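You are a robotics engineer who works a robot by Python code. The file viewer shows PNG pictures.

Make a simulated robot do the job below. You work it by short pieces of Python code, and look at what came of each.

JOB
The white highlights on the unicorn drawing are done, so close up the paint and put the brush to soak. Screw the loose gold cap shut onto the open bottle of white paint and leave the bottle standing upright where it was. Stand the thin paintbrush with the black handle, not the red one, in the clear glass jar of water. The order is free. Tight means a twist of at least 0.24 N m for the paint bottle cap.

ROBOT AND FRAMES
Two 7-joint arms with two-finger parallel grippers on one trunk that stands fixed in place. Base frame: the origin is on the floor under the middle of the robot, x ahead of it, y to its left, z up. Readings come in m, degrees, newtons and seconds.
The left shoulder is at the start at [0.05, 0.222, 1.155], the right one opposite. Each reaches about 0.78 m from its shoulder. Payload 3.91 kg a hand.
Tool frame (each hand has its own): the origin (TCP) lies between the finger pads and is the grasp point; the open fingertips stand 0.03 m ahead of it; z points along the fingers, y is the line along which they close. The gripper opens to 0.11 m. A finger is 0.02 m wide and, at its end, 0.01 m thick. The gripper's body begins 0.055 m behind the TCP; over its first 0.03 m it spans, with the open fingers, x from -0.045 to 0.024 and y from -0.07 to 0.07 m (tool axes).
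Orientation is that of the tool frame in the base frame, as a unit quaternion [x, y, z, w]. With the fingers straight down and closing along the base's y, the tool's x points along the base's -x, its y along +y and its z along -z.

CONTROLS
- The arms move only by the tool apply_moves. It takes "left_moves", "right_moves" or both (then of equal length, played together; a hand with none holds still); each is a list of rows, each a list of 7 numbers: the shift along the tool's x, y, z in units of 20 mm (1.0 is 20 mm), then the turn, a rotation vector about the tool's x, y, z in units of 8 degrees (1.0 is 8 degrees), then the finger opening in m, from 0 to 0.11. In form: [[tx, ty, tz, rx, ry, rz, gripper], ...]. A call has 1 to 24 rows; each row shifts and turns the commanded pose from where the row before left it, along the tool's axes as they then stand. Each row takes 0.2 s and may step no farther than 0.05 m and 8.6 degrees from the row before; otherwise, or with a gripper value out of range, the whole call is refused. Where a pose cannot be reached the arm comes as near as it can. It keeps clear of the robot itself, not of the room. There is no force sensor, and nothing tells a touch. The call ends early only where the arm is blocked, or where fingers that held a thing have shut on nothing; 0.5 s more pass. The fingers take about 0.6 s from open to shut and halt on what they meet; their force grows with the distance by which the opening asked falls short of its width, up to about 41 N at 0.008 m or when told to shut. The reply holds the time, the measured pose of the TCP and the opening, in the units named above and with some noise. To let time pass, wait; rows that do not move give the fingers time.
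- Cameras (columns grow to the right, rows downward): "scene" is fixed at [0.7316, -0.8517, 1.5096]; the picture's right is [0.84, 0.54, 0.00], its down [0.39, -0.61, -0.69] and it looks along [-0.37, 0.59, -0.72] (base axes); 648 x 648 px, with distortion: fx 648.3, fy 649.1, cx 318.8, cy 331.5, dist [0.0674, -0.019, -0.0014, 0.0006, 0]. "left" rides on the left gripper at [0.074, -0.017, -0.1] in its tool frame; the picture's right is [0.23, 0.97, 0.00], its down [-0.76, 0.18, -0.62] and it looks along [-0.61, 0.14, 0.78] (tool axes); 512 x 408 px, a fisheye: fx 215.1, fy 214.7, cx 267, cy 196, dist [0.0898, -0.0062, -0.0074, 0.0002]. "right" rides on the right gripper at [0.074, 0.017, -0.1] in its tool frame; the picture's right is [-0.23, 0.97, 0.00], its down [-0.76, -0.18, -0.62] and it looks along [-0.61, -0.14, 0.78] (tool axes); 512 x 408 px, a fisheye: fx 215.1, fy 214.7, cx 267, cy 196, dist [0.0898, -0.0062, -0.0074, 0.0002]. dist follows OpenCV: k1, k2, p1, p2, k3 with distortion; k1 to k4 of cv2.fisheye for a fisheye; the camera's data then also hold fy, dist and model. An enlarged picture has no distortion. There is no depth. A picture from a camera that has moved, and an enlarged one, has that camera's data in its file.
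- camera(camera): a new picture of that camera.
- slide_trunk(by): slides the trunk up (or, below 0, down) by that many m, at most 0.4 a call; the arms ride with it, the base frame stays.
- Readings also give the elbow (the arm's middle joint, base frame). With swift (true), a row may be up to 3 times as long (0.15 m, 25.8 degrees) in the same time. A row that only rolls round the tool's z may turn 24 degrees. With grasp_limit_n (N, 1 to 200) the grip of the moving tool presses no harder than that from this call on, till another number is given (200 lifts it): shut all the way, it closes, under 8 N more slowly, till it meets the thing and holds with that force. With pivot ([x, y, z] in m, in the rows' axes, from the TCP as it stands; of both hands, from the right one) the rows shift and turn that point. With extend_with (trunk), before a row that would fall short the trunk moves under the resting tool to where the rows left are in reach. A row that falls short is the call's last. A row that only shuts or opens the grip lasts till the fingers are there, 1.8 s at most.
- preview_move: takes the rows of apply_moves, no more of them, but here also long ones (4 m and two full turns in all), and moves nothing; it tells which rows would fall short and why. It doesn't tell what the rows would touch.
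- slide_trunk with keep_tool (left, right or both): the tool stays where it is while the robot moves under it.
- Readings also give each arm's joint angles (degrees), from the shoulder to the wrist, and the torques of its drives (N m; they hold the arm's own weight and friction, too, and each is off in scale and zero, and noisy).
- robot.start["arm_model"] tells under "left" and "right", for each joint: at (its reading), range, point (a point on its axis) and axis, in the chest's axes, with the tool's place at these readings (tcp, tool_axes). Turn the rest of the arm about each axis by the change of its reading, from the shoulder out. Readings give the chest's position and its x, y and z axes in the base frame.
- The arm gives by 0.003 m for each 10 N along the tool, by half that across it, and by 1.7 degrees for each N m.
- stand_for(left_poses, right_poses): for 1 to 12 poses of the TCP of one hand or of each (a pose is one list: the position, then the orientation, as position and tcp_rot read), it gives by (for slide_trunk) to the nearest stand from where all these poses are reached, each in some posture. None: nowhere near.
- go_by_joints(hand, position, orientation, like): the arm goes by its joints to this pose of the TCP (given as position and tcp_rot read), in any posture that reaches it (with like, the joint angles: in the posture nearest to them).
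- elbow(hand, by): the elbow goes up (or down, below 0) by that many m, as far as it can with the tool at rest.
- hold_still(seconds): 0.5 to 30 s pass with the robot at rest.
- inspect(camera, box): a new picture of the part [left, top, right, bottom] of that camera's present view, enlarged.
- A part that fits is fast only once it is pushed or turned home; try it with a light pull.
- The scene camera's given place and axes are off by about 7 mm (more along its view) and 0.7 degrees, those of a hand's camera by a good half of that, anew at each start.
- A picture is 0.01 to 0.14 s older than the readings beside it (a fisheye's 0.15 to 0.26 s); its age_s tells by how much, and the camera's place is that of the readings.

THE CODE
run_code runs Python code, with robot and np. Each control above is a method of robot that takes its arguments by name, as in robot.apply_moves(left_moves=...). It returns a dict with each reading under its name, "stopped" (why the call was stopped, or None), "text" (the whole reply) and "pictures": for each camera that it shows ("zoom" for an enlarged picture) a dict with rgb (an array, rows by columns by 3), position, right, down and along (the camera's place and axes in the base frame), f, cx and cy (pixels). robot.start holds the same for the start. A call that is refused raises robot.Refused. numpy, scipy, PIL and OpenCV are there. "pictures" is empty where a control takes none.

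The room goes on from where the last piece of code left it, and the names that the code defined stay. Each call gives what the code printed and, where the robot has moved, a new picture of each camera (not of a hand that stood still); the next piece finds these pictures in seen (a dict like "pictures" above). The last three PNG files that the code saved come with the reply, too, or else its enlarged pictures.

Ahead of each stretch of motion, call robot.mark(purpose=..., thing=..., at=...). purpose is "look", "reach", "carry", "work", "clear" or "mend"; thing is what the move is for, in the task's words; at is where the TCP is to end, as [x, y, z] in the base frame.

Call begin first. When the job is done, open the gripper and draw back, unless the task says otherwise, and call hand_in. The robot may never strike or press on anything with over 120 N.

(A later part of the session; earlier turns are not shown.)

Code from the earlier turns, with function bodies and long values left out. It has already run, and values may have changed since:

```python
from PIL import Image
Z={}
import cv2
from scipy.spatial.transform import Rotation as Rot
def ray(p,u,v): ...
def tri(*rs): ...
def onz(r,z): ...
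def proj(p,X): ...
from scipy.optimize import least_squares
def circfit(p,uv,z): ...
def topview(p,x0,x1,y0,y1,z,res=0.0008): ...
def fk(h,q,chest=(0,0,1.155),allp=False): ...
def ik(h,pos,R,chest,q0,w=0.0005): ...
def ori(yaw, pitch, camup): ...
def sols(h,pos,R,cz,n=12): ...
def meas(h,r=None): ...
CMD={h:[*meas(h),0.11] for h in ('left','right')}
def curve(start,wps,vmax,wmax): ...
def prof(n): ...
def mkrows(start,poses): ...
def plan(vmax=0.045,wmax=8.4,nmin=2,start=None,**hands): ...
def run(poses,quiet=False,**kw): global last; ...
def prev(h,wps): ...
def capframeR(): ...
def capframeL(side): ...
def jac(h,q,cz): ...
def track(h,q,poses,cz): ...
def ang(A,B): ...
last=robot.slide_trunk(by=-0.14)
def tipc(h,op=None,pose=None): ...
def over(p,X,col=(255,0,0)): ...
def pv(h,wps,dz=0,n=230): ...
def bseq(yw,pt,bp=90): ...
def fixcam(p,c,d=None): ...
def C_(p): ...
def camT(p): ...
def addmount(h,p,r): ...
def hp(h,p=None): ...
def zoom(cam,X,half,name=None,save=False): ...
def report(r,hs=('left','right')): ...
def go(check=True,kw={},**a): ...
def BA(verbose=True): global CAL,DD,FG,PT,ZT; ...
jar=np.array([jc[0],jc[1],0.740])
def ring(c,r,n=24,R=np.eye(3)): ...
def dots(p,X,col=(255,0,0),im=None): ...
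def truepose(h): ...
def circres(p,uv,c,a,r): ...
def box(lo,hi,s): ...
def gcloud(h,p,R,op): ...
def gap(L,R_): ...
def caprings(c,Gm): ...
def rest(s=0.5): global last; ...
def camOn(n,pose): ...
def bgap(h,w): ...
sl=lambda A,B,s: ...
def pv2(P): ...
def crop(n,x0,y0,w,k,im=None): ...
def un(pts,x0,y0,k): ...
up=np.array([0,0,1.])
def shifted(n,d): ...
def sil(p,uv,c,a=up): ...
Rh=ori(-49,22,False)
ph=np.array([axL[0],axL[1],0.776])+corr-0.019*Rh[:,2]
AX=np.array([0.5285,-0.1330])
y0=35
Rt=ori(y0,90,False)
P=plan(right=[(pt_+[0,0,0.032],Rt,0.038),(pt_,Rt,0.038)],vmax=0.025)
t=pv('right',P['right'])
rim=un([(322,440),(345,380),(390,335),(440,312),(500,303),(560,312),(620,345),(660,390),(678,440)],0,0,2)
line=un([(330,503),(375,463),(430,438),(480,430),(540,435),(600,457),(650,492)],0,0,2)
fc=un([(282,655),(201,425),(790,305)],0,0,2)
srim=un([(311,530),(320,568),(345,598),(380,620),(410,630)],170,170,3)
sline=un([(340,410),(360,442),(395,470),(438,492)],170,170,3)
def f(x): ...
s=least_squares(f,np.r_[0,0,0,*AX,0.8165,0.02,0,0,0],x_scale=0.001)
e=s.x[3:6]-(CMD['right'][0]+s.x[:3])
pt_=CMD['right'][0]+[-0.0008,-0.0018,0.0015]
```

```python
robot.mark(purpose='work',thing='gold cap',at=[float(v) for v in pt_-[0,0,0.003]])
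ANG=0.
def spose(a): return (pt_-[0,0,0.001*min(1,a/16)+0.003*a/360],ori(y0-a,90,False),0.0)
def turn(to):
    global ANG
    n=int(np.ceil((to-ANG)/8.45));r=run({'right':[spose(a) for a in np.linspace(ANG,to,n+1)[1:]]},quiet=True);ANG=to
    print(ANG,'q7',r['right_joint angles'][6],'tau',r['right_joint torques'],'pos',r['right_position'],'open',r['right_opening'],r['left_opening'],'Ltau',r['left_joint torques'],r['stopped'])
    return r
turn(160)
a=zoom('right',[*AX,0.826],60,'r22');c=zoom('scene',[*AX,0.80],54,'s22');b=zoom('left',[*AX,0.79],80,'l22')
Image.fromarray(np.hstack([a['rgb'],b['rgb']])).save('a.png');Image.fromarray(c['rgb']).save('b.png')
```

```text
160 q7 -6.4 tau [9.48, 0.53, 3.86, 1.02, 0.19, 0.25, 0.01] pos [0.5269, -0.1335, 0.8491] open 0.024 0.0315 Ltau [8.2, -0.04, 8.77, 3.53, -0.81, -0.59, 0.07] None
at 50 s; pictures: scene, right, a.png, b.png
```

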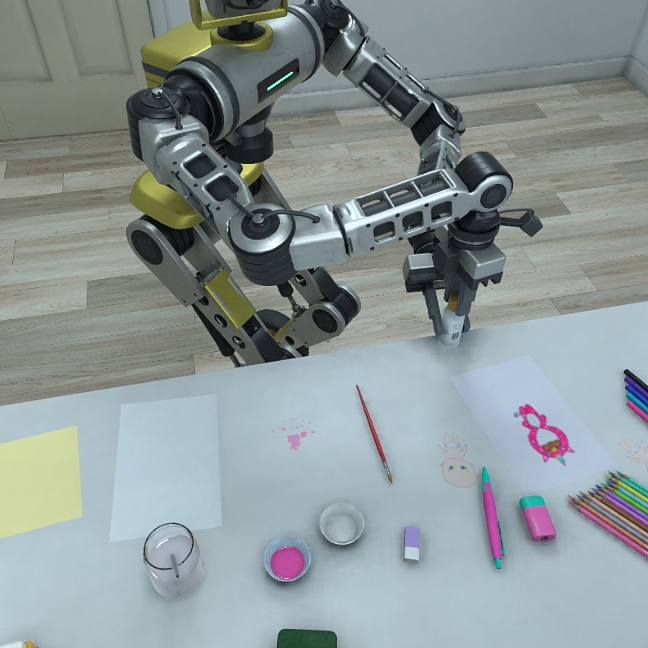

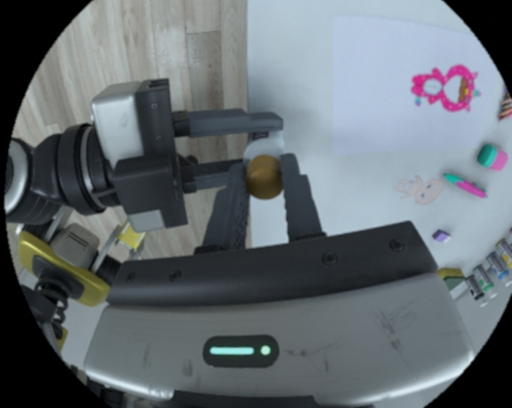

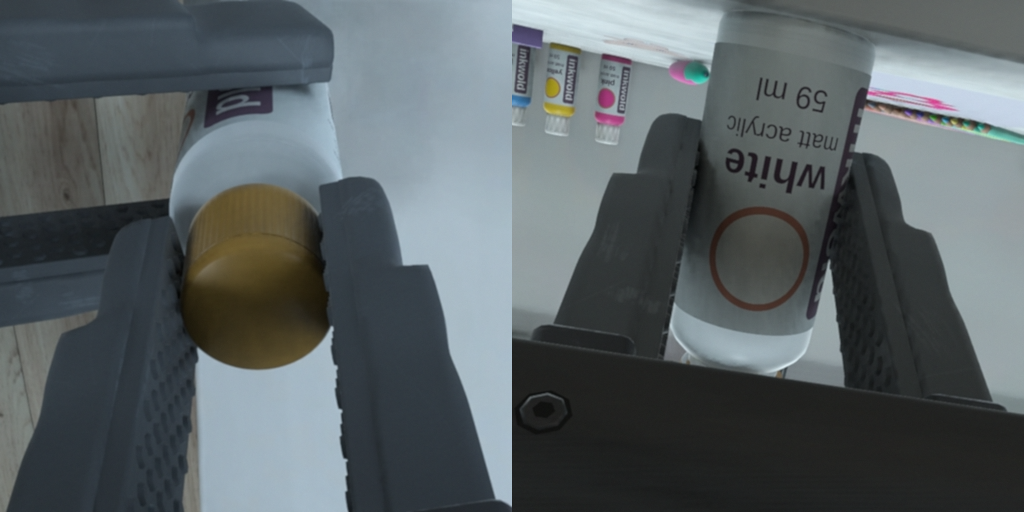

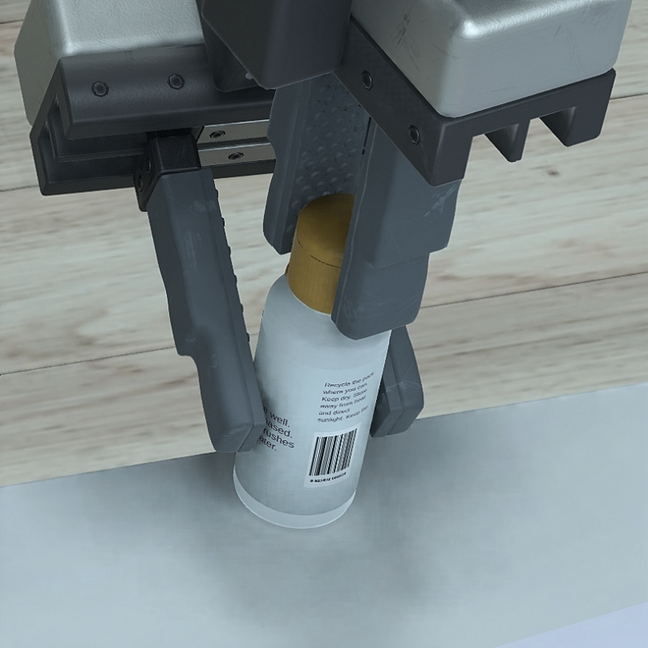

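```python
for to in (244,269,294,315,333):
    r=turn(to)
    if r['stopped'] or abs(r['right_joint torques'][6])>0.1: break
a=zoom('right',[*AX,0.826],60,'r23');c=zoom('scene',[*AX,0.80],54,'s23');b=zoom('left',[*AX,0.79],80,'l23')
Image.fromarray(np.hstack([a['rgb'],b['rgb']])).save('a.png');Image.fromarray(c['rgb']).save('b.png')
```

```text
244 q7 77.2 tau [9.5, 0.37, 3.77, 1.01, 0.08, 0.16, 0.0] pos [0.5281, -0.1338, 0.8479] open 0.024 0.0315 Ltau [7.78, -0.37, 8.42, 3.4, -0.8, -0.64, 0.07] None
269 q7 101.9 tau [9.34, -0.48, 3.78, 0.99, -0.04, 0.3, 0.0] pos [0.528, -0.1338, 0.8477] open 0.024 0.0315 Ltau [8.4, -0.91, 8.01, 3.86, -0.72, -0.66, 0.07] None
294 q7 127.0 tau [9.87, -0.36, 3.59, 0.89, 0.05, 0.28, 0.02] pos [0.5279, -0.1338, 0.8474] open 0.024 0.0315 Ltau [8.9, -0.76, 7.89, 3.69, -0.58, -0.64, -0.02] None
315 q7 147.8 tau [9.36, -0.52, 3.74, 1.31, 0.14, 0.23, 0.01] pos [0.5271, -0.135, 0.8474] open 0.024 0.0315 Ltau [8.29, -1.29, 8.44, 3.68, -0.74, -0.79, 0.04] None
333 q7 165.7 tau [9.49, -0.68, 3.88, 1.08, -0.07, 0.16, 0.0] pos [0.5271, -0.135, 0.8472] open 0.024 0.0315 Ltau [8.21, -1.59, 7.99, 3.82, -0.58, -0.73, 0.03] None
at 56 s; pictures: scene, right, a.png, b.png
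```

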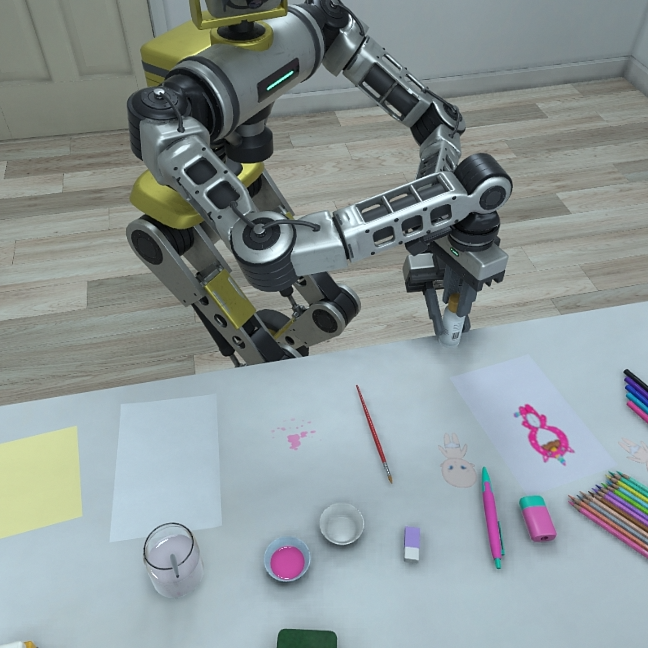

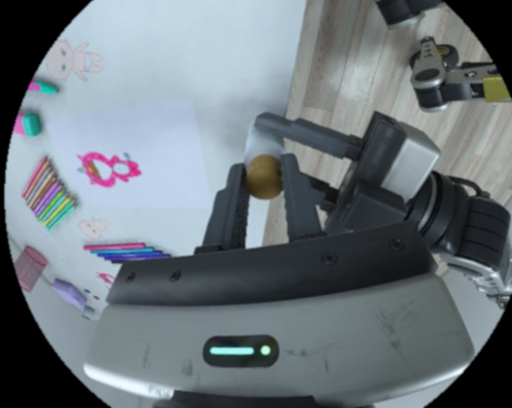

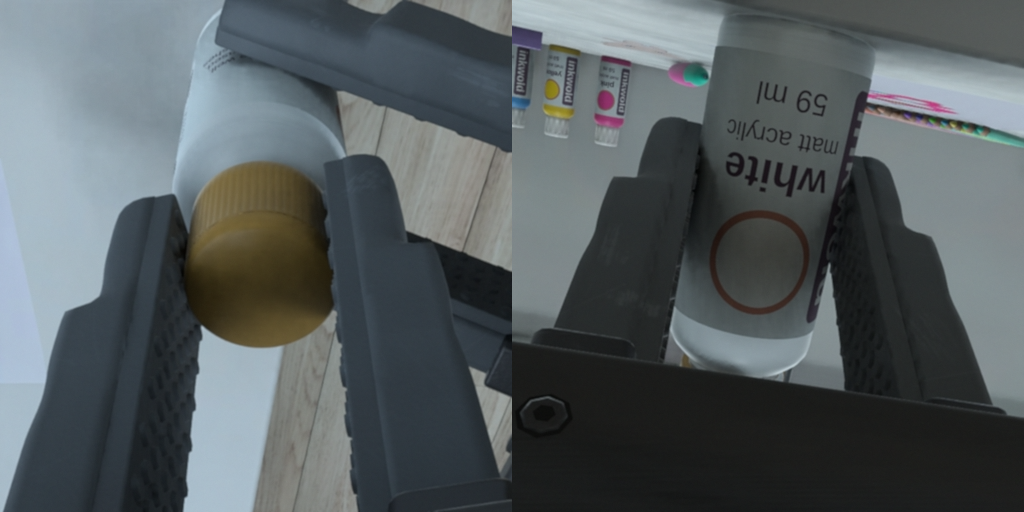

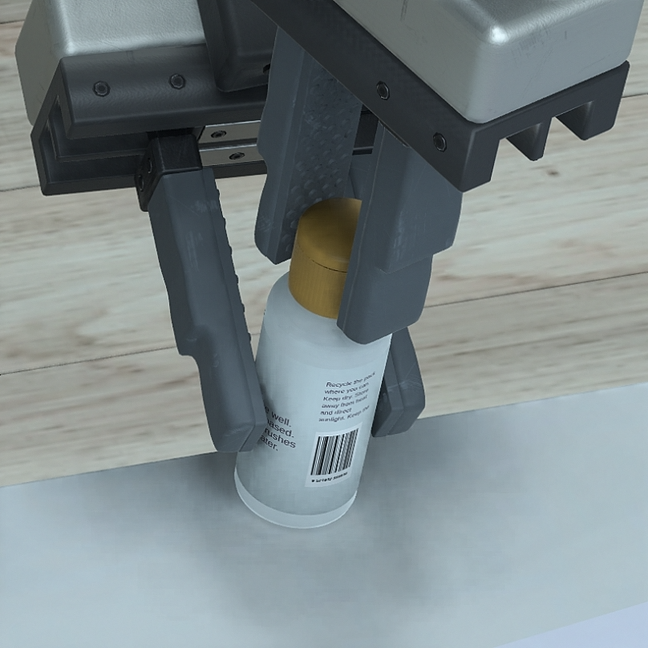

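```python
p,R,_=CMD['right']
p2=p+[0,0,0.001]
P={'right':[(p,R,0.033)]+[(p,ori(y0-a,90,False),0.033) for a in 333-np.cumsum([14,23,23.5,23.5,23.5,23.5,23,17,9])]}
R2=P['right'][-1][1];P['right']+=[(p2,R2,0.033),(p2,R2,0.0)]
def mkrows(start,poses):
    p,R=start[0],start[1];rows=[]
    for p2,R2,g in poses:
        rows.append([*(R.T@(p2-p)/0.02),*(np.degrees(Rot.from_matrix(R.T@R2).as_rotvec())/8),float(np.clip(g,0,0.11))]);p,R=p2,R2
    return [[round(float(x),6)+0.0 for x in r] for r in rows]
t=pv('right',P['right']);print(t)
if 'every' in t:
    run(P);ANG0=333;yy=y0-153;pt2=p2.copy()
    def spose(a): return (pt2-[0,0,0.0007*min(1,(a-ANG0)/16)+0.003*(a-ANG0)/360],ori(yy-(a-ANG0),90,False),0.0)
    a=zoom('right',[*AX,0.826],60,'r24');c=zoom('scene',[*AX,0.80],54,'s24')
    Image.fromarray(a['rgb']).save('a.png');Image.fromarray(np.hstack([crop(n,230,160,200,3) for n in ('s22','s23','s24')])).save('b.png')
```

```text
every row is in reach
rows 12
t 58.8 stopped None chest [-0.0001, -0.0009, 1.0149]
right [ 0.5273 -0.1342  0.847 ] read [ 0.5276 -0.135   0.847 ] err [-0.0004  0.0006 -0.0015] rot err [-0.08 -0.25 -0.35] open 0.024 
   q [84.7, 25.9, -77.1, 75.8, -97.4, 99.2, -13.7] tau [10.14, -0.03, 4.36, 0.54, -0.06, -0.1, 0.02] elbow [0.3241, -0.335, 0.9939]
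at 59 s; pictures: scene, right, a.png, b.png
```

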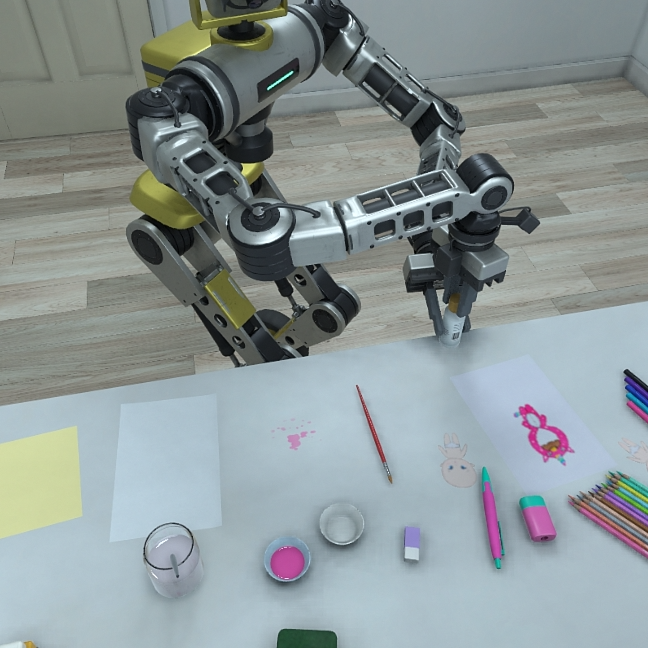

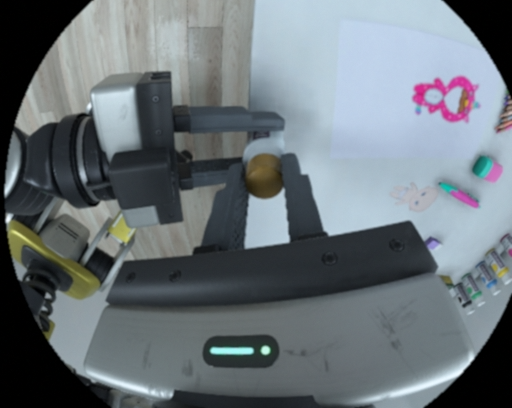

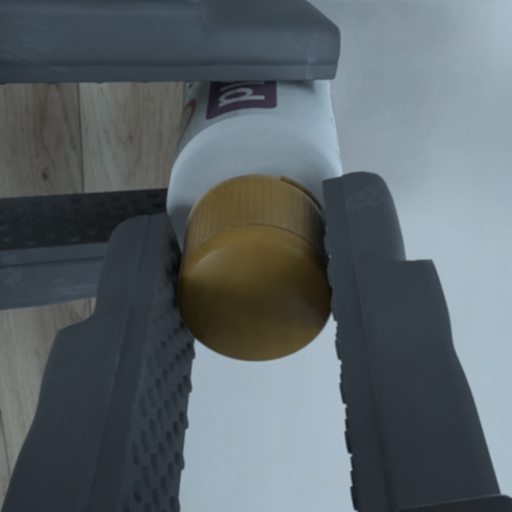

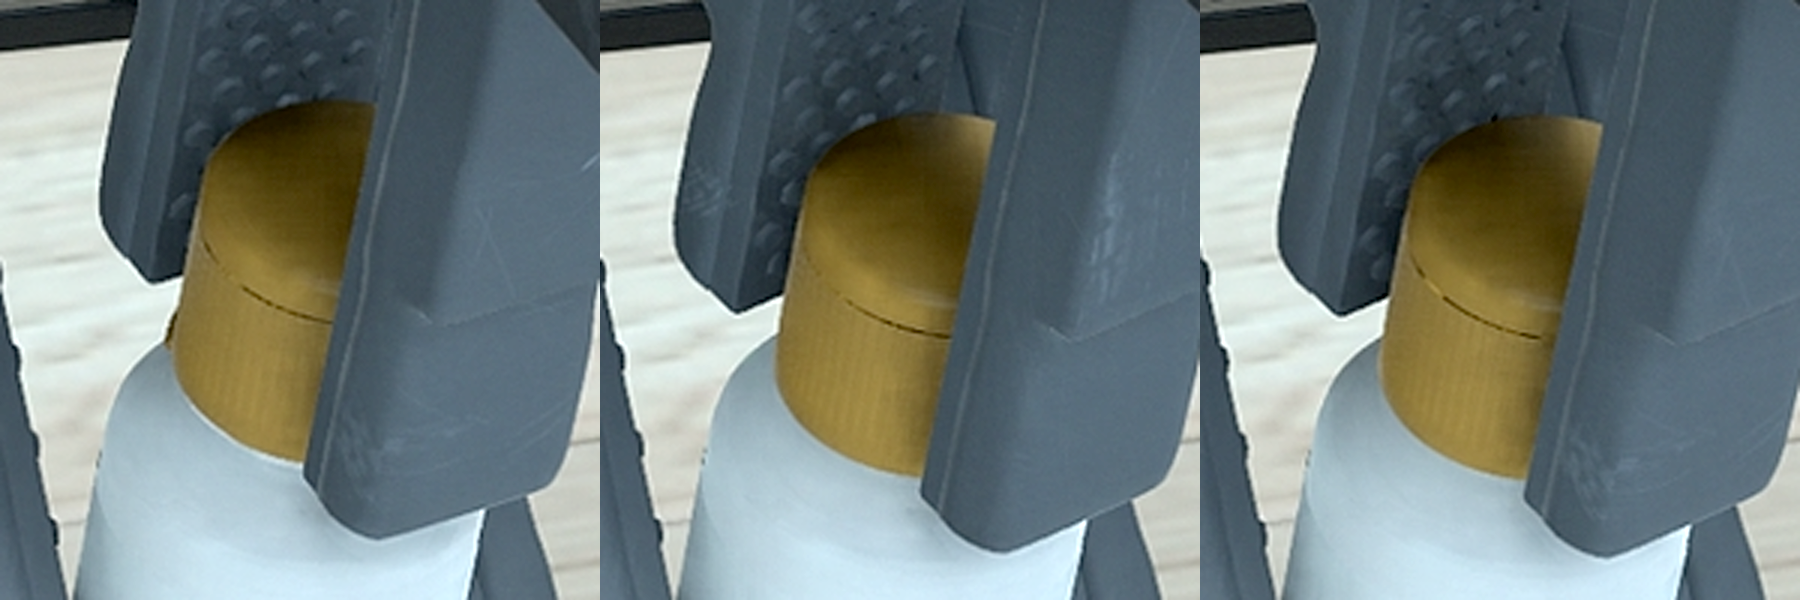

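```python
step=25
while ANG+step<=333+178:
    r=turn(ANG+step);tq=abs(r['right_joint torques'][6])
    if r['stopped'] or tq>0.33: break
    if tq>0.08:
        if step==8.4 and tq<tq_old+0.01: break
        step=8.4
    tq_old=tq
a=zoom('right',[*AX,0.826],60,'r25');c=zoom('scene',[*AX,0.80],54,'s25');b=zoom('left',[*AX,0.79],80,'l25')
Image.fromarray(np.hstack([a['rgb'],b['rgb']])).save('a.png');Image.fromarray(c['rgb']).save('b.png')
```

```text
358 q7 11.5 tau [9.79, 0.03, 4.15, 0.91, -0.05, -0.08, 0.02] pos [0.5284, -0.1342, 0.8468] open 0.0239 0.0315 Ltau [7.86, -1.36, 7.4, 4.73, -0.62, -0.91, 0.03] None
383 q7 36.5 tau [10.61, -0.43, 4.8, 0.79, -0.14, 0.02, 0.03] pos [0.5283, -0.1339, 0.8466] open 0.0239 0.0315 Ltau [7.91, -1.87, 7.34, 4.07, -0.57, -0.8, 0.0] None
408 q7 61.6 tau [9.93, -0.82, 4.29, 0.87, -0.2, 0.02, 0.01] pos [0.5283, -0.1337, 0.8463] open 0.0239 0.0315 Ltau [7.71, -1.47, 7.69, 4.36, -0.63, -0.85, -0.01] None
433 q7 86.2 tau [9.56, -0.35, 3.78, 0.77, -0.14, 0.16, 0.0] pos [0.5281, -0.1348, 0.8447] open 0.0239 0.0315 Ltau [7.99, -1.63, 7.35, 4.22, -0.35, -0.85, -0.01] None
458 q7 111.4 tau [9.58, 0.57, 4.06, 0.93, -0.02, 0.13, -0.01] pos [0.5278, -0.1349, 0.8444] open 0.0239 0.0315 Ltau [8.05, -0.71, 7.98, 3.69, -0.7, -0.52, -0.02] None
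483 q7 136.0 tau [9.9, -0.53, 3.48, 0.49, 0.02, 0.27, 0.01] pos [0.528, -0.1346, 0.8442] open 0.0239 0.0315 Ltau [8.76, -0.45, 8.02, 3.2, -0.61, -0.62, -0.04] None
508 q7 161.1 tau [9.2, 0.91, 3.62, 1.27, 0.38, 0.67, 0.0] pos [0.527, -0.1348, 0.8443] open 0.0239 0.0315 Ltau [8.22, -0.01, 8.48, 2.7, -0.9, -0.45, -0.03] None
at 65 s; pictures: scene, right, a.png, b.png
```

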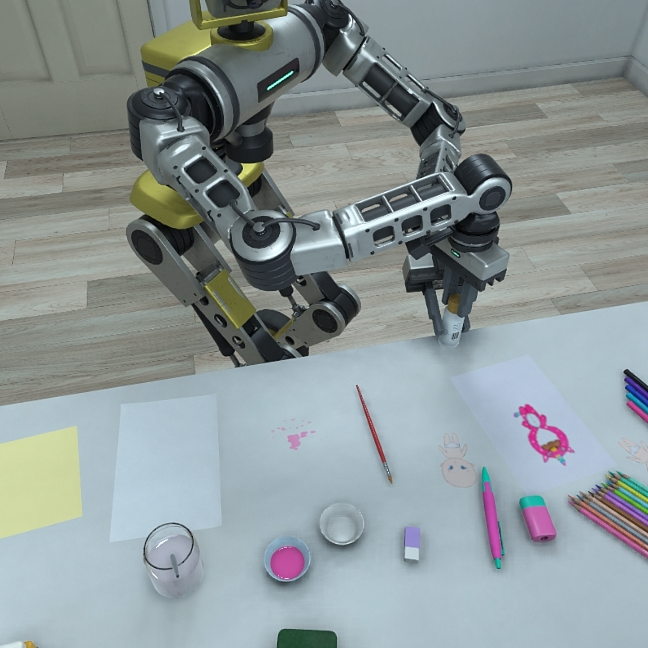

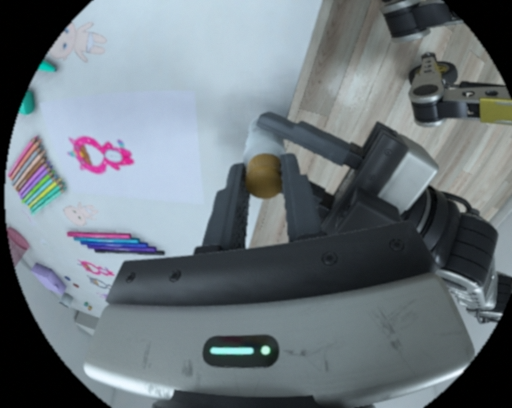

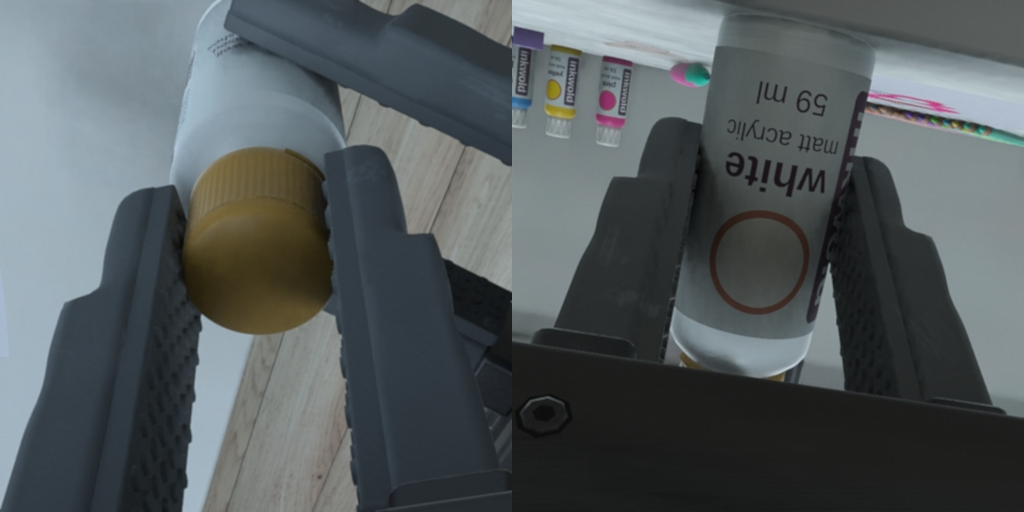

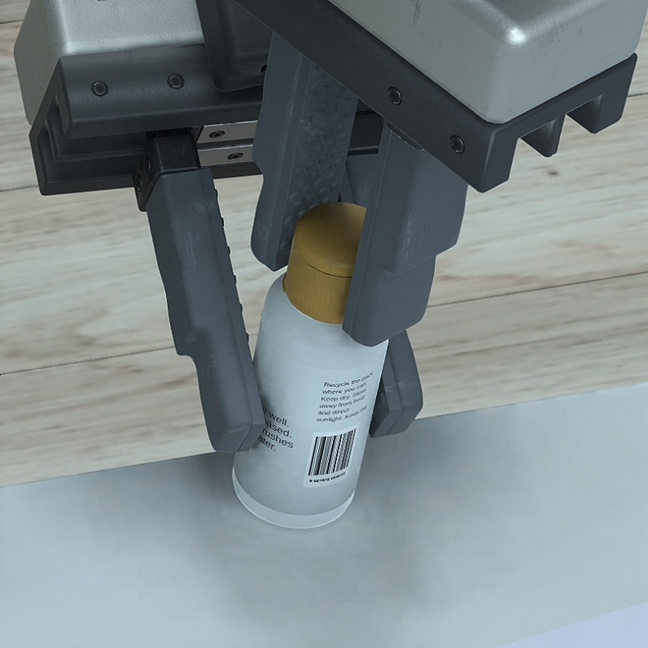

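```python
p,R,_=CMD['right'];ycur=yy-(ANG-ANG0)
p2=p+[0.0003,0,0.001];back=np.cumsum([14,23,23.5,23.5,23.5,23.5,23.5,23.5,23,19,10])
P={'right':[(p,R,0.033)]+[(p,ori(ycur+a,90,False),0.033) for a in back]}
R2=P['right'][-1][1];P['right']+=[(p2,R2,0.033),(p2,R2,0.0)]
t=pv('right',P['right']);print(t)
if 'every' in t:
    run(P);ANG0=ANG;yy=ycur+back[-1];pt2=p2.copy()
    zoom('right',[*AX,0.826],60,'r26a')
    step=25
    while ANG+step<=ANG0+230:
        r=turn(ANG+step);tq=abs(r['right_joint torques'][6])
        if r['stopped'] or tq>0.33: break
        if tq>0.08:
            if step==8.4 and tq<tq_old+0.01: break
            step=8.4
        tq_old=tq
    a=zoom('right',[*AX,0.826],60,'r26');c=zoom('scene',[*AX,0.80],54,'s26');b=zoom('left',[*AX,0.79],80,'l26')
    Image.fromarray(np.hstack([Z['r26a']['rgb'],a['rgb'],b['rgb']])).save('a.png');Image.fromarray(c['rgb']).save('b.png')
```

```text
every row is in reach
rows 14
t 69.1 stopped None chest [0.0, -0.0009, 1.0149]
right [ 0.5286 -0.1342  0.8454] read [ 0.5275 -0.1351  0.8441] err [ 0.0006  0.0006 -0.0019] rot err [-0.08  0.12 -0.48] open 0.0238 
   q [85.8, 26.4, -79.3, 76.2, -95.8, 97.4, -68.6] tau [10.77, -0.69, 4.64, 0.42, 0.03, 0.07, 0.03] elbow [0.3263, -0.3382, 1.0001]
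533 q7 -44.0 tau [9.78, -0.08, 4.29, 0.39, 0.01, -0.09, 0.3] pos [0.5272, -0.135, 0.8439] open 0.0237 0.0315 Ltau [8.26, -1.44, 7.16, 3.98, -0.44, -0.74, 0.06] None
541.4 q7 -35.7 tau [9.75, 0.31, 4.33, 0.44, 0.06, -0.09, 0.34] pos [0.5271, -0.135, 0.8438] open 0.0237 0.0315 Ltau [8.07, -1.19, 7.89, 3.84, -0.64, -0.59, 0.13] None
at 71 s; pictures: scene, right, a.png, b.png
```

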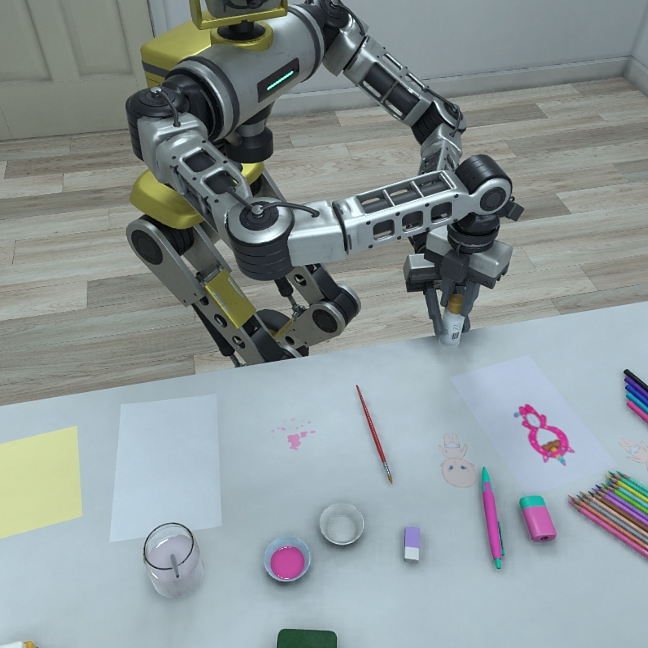

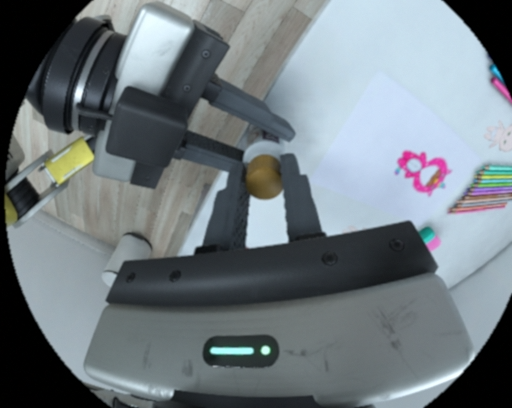

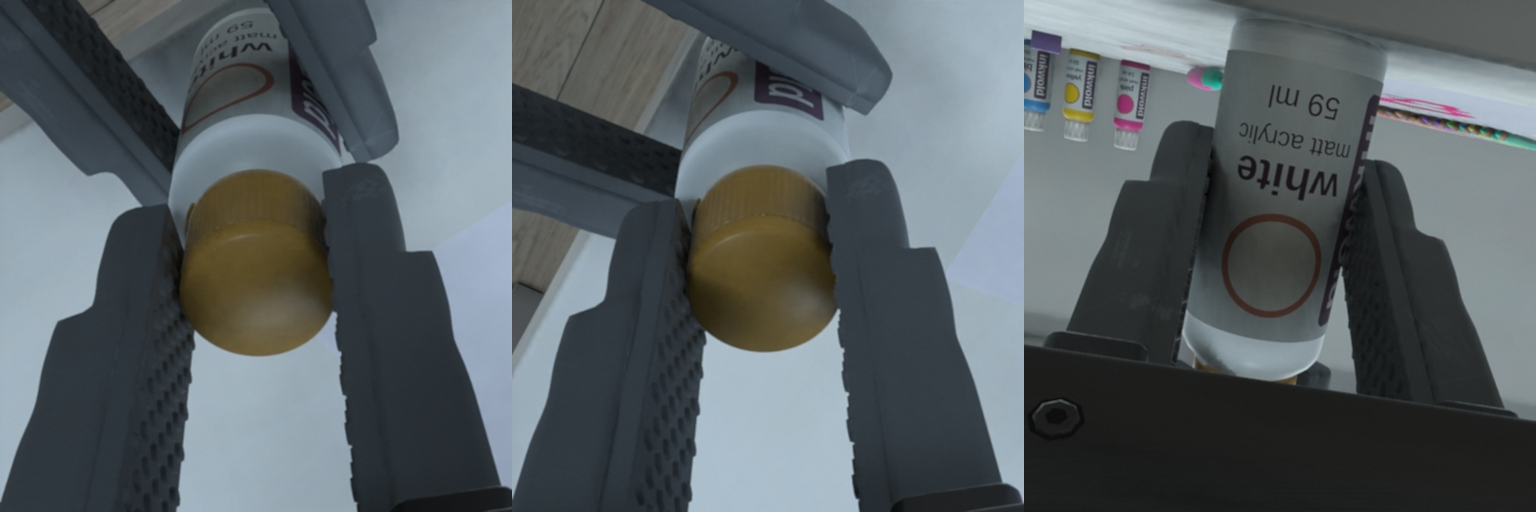

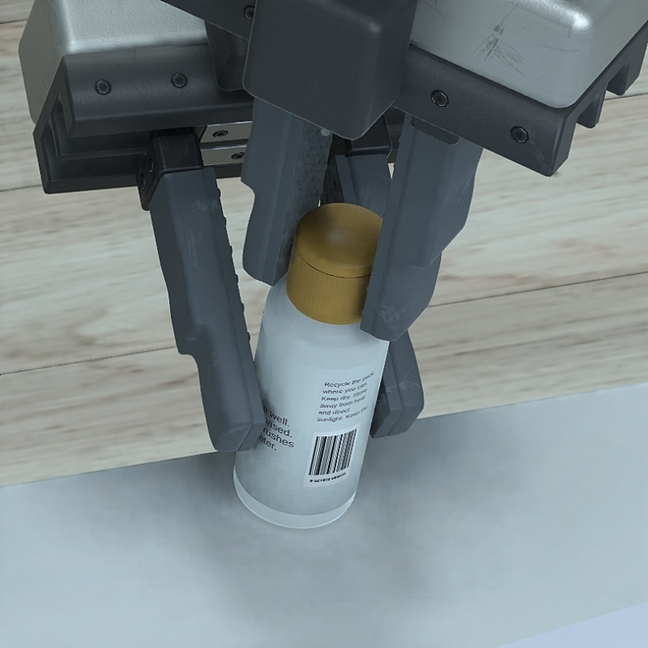

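```python
def aligned(n,ref,x0,y0,w,k):
    p,q=Z[n],Z[ref];s=q['f']/p['f'];M=np.array([[s,0,q['cx']-s*p['cx']],[0,s,q['cy']-s*p['cy']]])
    return crop(n,x0,y0,w,k,cv2.warpAffine(p['rgb'],M,p['rgb'].shape[1::-1],flags=cv2.INTER_CUBIC))
rest();zoom('right',[*AX,0.826],60,'r27')
Image.fromarray(np.hstack([aligned(n,'r26a',165,150,180,4) for n in ('r26a','r27')])).save('a.png')
Image.fromarray(np.hstack([aligned(n,'s25',220,350,200,3) for n in ('s25','s26')])).save('b.png')
```

```text
t 71.1 stopped None chest [-0.0001, -0.0009, 1.0149]
left [ 0.5146 -0.1218  0.7845] read [ 0.5148 -0.1198  0.7824] err [-0.0019 -0.0001  0.0013] rot err [0.82 0.26 0.52] open 0.0315 
   q [55.9, 15.3, -77.9, 90.8, -162.5, 32.1, -136.5] tau [8.23, -1.84, 8.04, 3.74, -0.57, -0.4, 0.12] elbow [0.2943, 0.2765, 0.8528]
right [ 0.5269 -0.1342  0.844 ] read [ 0.5271 -0.135   0.8438] err [-0.0011  0.0006 -0.0023] rot err [-0.23  0.13 -1.07] open 0.0237 
   q [85.2, 26.4, -78.5, 76.4, -96.6, 97.9, -35.7] tau [9.91, -0.24, 4.13, 0.09, 0.1, -0.02, 0.32] elbow [0.325, -0.3399, 0.9955]
at 71 s; pictures: scene, a.png, b.png
```

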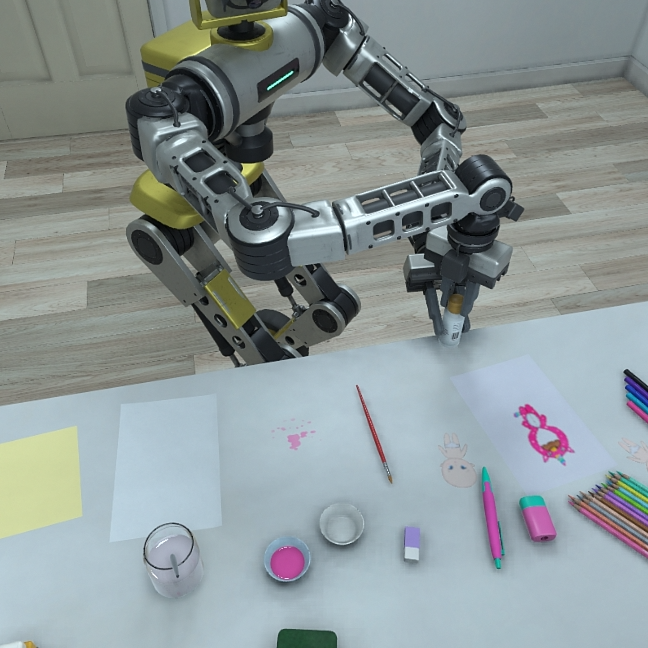

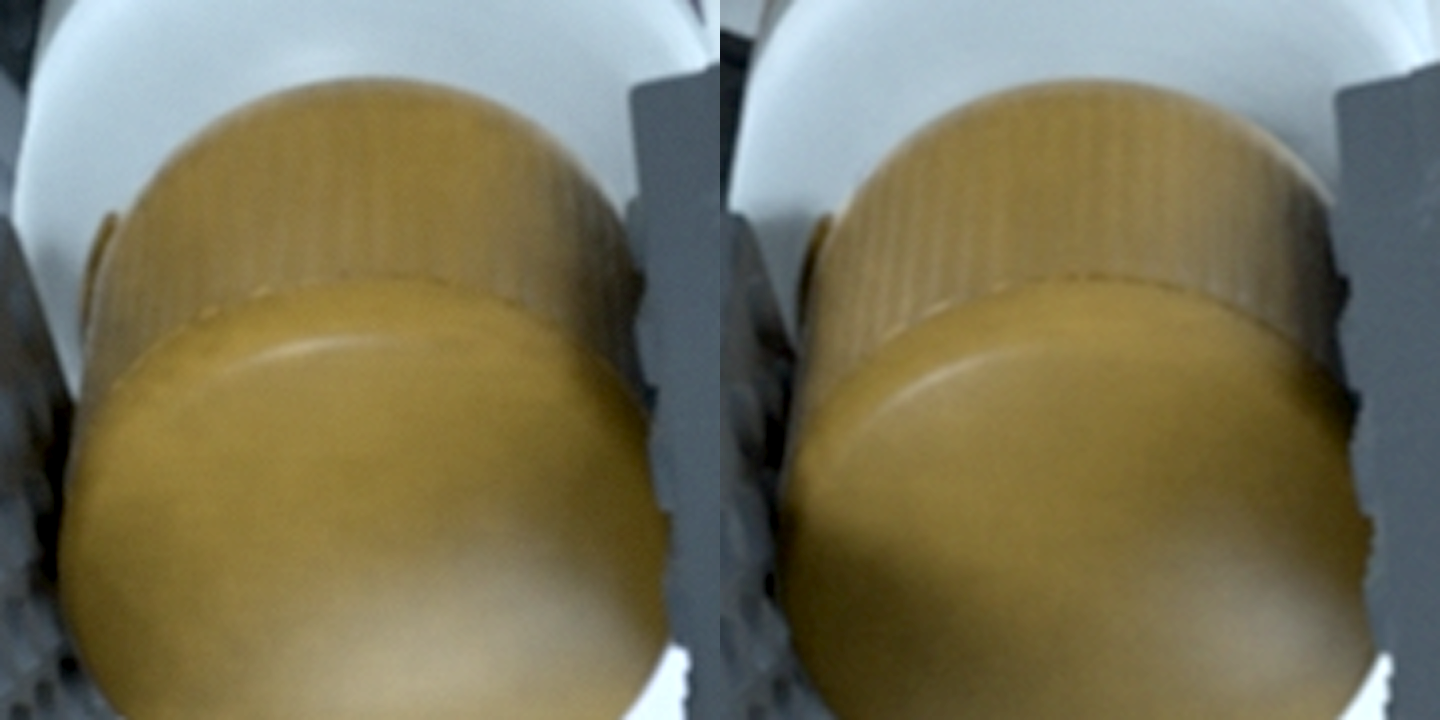

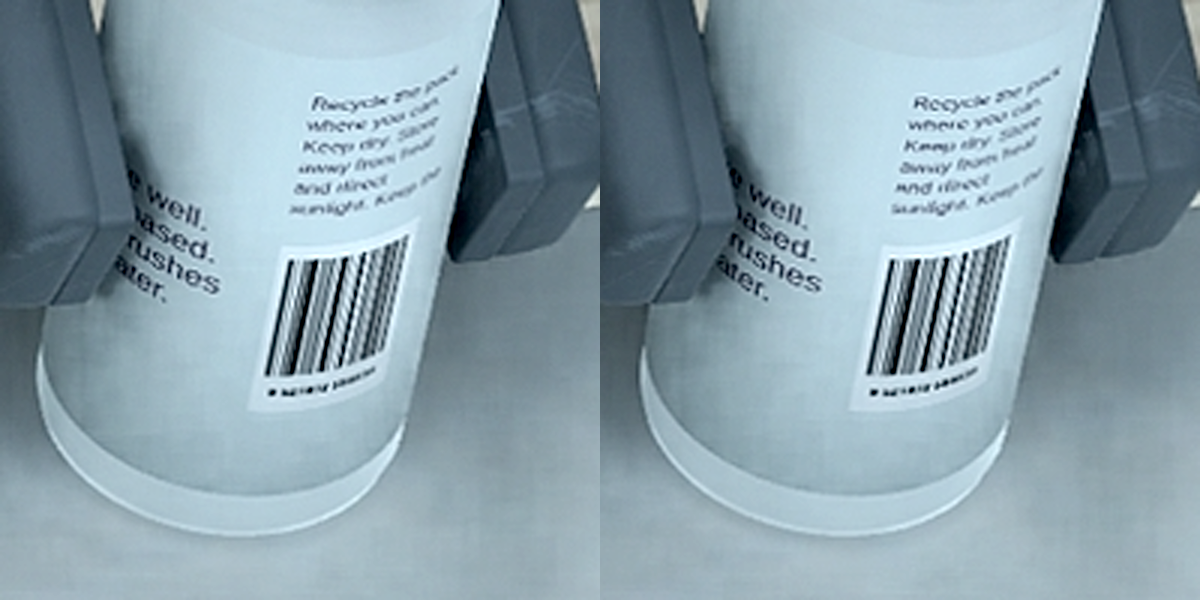

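```python
turn(ANG+7);rest();zoom('right',[*AX,0.826],60,'r28');zoom('scene',[*AX,0.80],54,'s28')
Image.fromarray(np.hstack([aligned(n,'r26a',165,150,180,4) for n in ('r27','r28')])).save('a.png')
Image.fromarray(np.hstack([aligned(n,'s25',160,190,350,2) for n in ('s26','s28')])).save('b.png')
```

```text
548.4 q7 -28.9 tau [9.94, 0.15, 4.08, -0.44, -0.01, 0.23, 0.45] pos [0.5269, -0.1345, 0.8438] open 0.0237 0.0316 Ltau [8.38, -1.38, 7.82, 3.52, -0.5, -0.17, 0.23] None
t 72.1 stopped None chest [-0.0001, -0.0009, 1.0149]
left [ 0.5139 -0.1216  0.7838] read [ 0.5146 -0.12    0.7824] err [-0.0026  0.      0.0007] rot err [0.97 0.43 0.7 ] open 0.0316 
   q [56.2, 15.3, -78.2, 90.8, -161.9, 32.0, -136.8] tau [7.99, -1.33, 8.16, 3.09, -0.6, -0.29, 0.2] elbow [0.2928, 0.2832, 0.8574]
right [ 0.5276 -0.1349  0.8449] read [ 0.527  -0.1345  0.8438] err [-0.0004 -0.0001 -0.0014] rot err [-0.17 -0.04 -1.21] open 0.0238 
   q [85.1, 26.3, -78.3, 76.3, -96.7, 98.1, -28.8] tau [9.96, 0.59, 3.82, -0.38, -0.07, 0.25, 0.4] elbow [0.3251, -0.3346, 0.996]
at 72 s; pictures: scene, right, a.png, b.png
```

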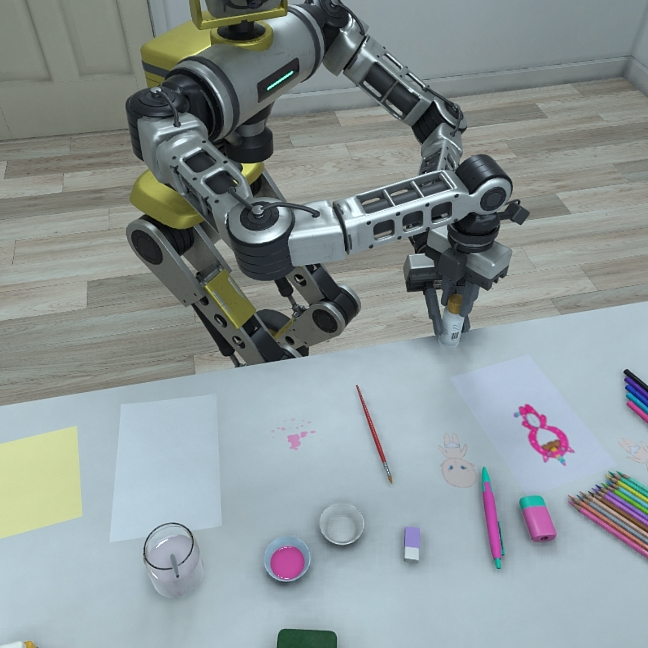

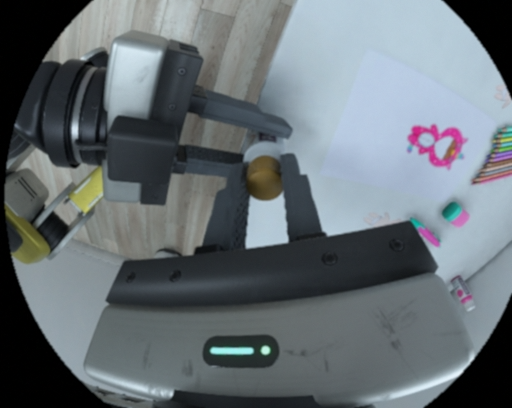

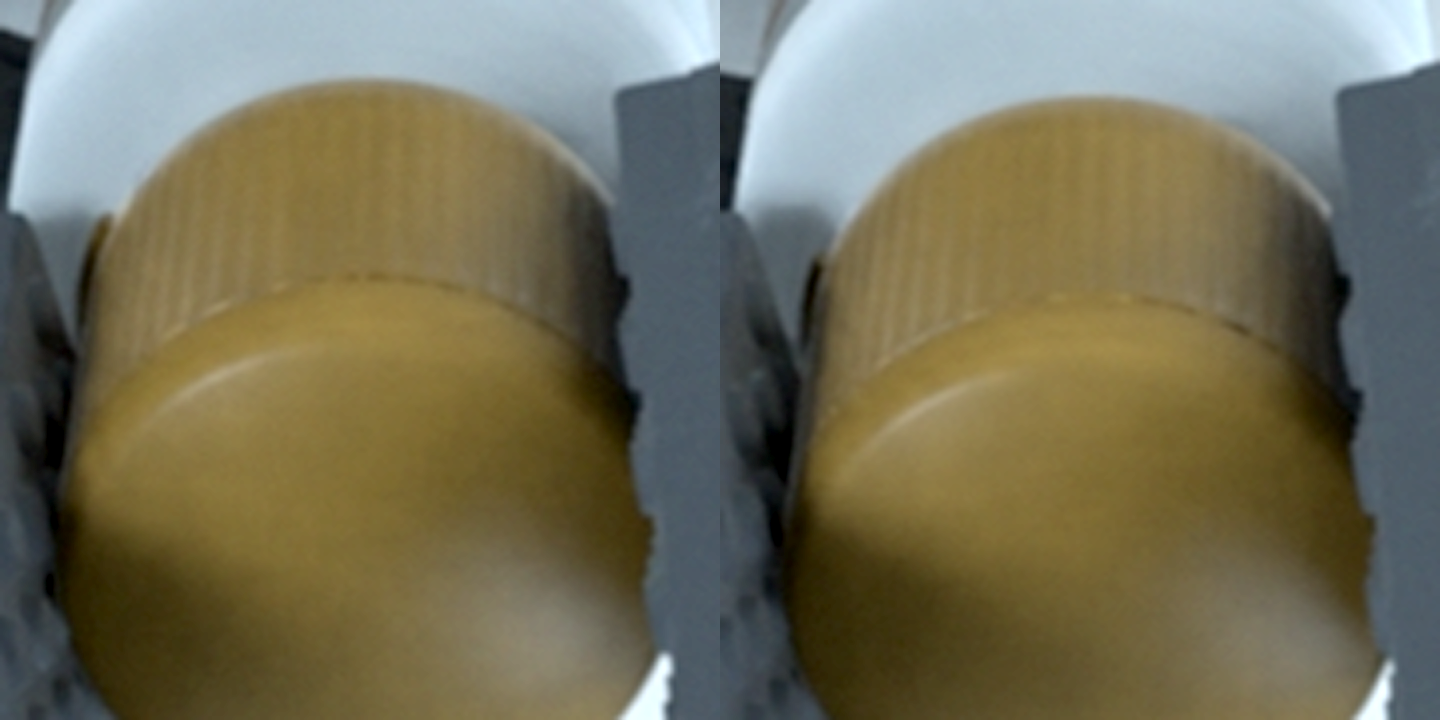

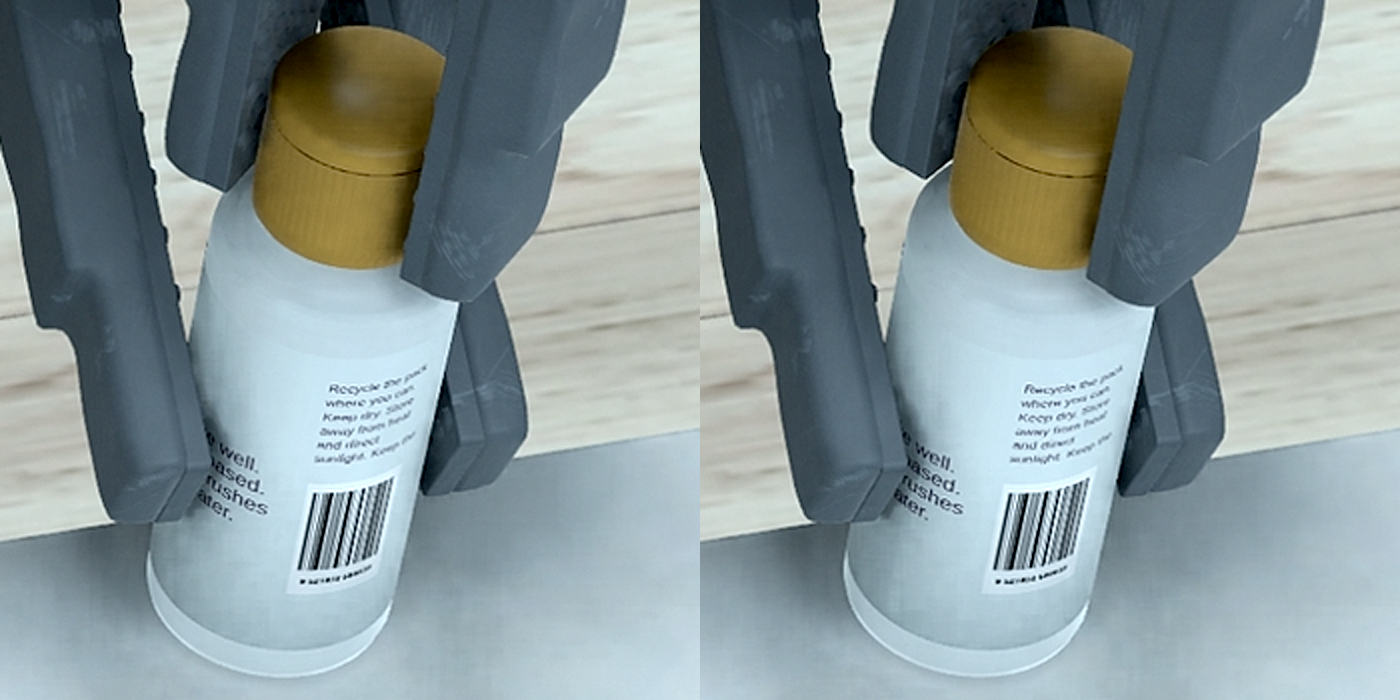

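```python
p,R,_=CMD['right'];pe=p+[-0.06,-0.07,0.11]
P={'right':[(p,R,0.036)]+plan(start={'right':(p,R,0.036)},right=[(p+[0,0,0.05],R,0.038),(pe,R,0.06)],vmax=0.035)['right']}
print([round(gap((ph,Rh,0.033),w),3) for w in P['right']])
t=pv('right',P['right']);print(t)
if 'every' in t:
    robot.mark(purpose='clear',thing='gold cap',at=[float(v) for v in pe]);run(P)
    p,R,_=CMD['left'];pe=p-0.08*R[:,2]+[0,0,0.01]
    P={'left':[(p,R,0.038),(p,R,0.052)]+plan(start={'left':(p,R,0.052)},left=[(pe,R,0.07)],vmax=0.03)['left']}
    t=pv('left',P['left']);print(t,[bgap('left',w) for w in P['left']])
    if 'every' in t:
        robot.mark(purpose='clear',thing='bottle of white paint',at=[float(v) for v in pe]);run(P,quiet=True);rest(1.0)
a=zoom('scene',[*AX,0.785],54,'s29');b=zoom('scene',jar+[0,0,0.05],70,'s29j');c=zoom('left',[*AX,0.785],55,'l29');d=zoom('left',jar+[0,0,0.07],40,'l29j')
Image.fromarray(np.hstack([a['rgb'],b['rgb']])).save('a.png');Image.fromarray(np.hstack([c['rgb'][::-1,::-1],d['rgb'][::-1,::-1]])).save('b.png')
```

```text
[np.float64(0.017), np.float64(0.019), np.float64(0.025), np.float64(0.047), np.float64(0.071), np.float64(0.095), np.float64(0.107), np.float64(0.112)]
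every row is in reach
rows 8
t 74.4 stopped None chest [0.0009, 0.0003, 1.0159]
right [ 0.4674 -0.2051  0.954 ] read [ 0.4674 -0.2036  0.9535] err [-0.0006 -0.0003 -0.0023] rot err [-0.23  0.01 -0.15] open 0.0591 
   q [103.5, 42.7, -84.9, 92.0, -79.5, 103.6, -25.9] tau [8.95, -2.26, 4.69, -1.07, 0.06, 0.03, 0.01] elbow [0.2749, -0.4095, 1.0745]
every row is in reach [0.001, 0.008, 0.009, 0.015, 0.031, 0.046, 0.053]
t 77.7 stopped None chest [0.0009, 0.0003, 1.0158]
left [ 0.466  -0.0673  0.824 ] read [ 0.4677 -0.0661  0.8222] err [-0.0018 -0.0016  0.0009] rot err [0.04 0.32 0.35] open 0.0686 
   q [55.0, 27.8, -75.5, 112.0, -162.3, 41.6, -133.9] tau [6.94, -0.17, 7.61, 3.93, -0.61, -0.85, -0.04] elbow [0.2769, 0.3443, 0.865]
right [ 0.4666 -0.2051  0.9537] read [ 0.467  -0.2034  0.9539] err [-0.0014 -0.0003 -0.0025] rot err [-0.17 -0.08 -0.14] open 0.0591 
   q [103.5, 42.6, -84.9, 92.0, -79.5, 103.7, -25.8] tau [9.25, -1.57, 4.74, -1.13, -0.02, -0.02, -0.04] elbow [0.2772, -0.4086, 1.0712]
at 78 s; pictures: scene, right, left, a.png, b.png
```

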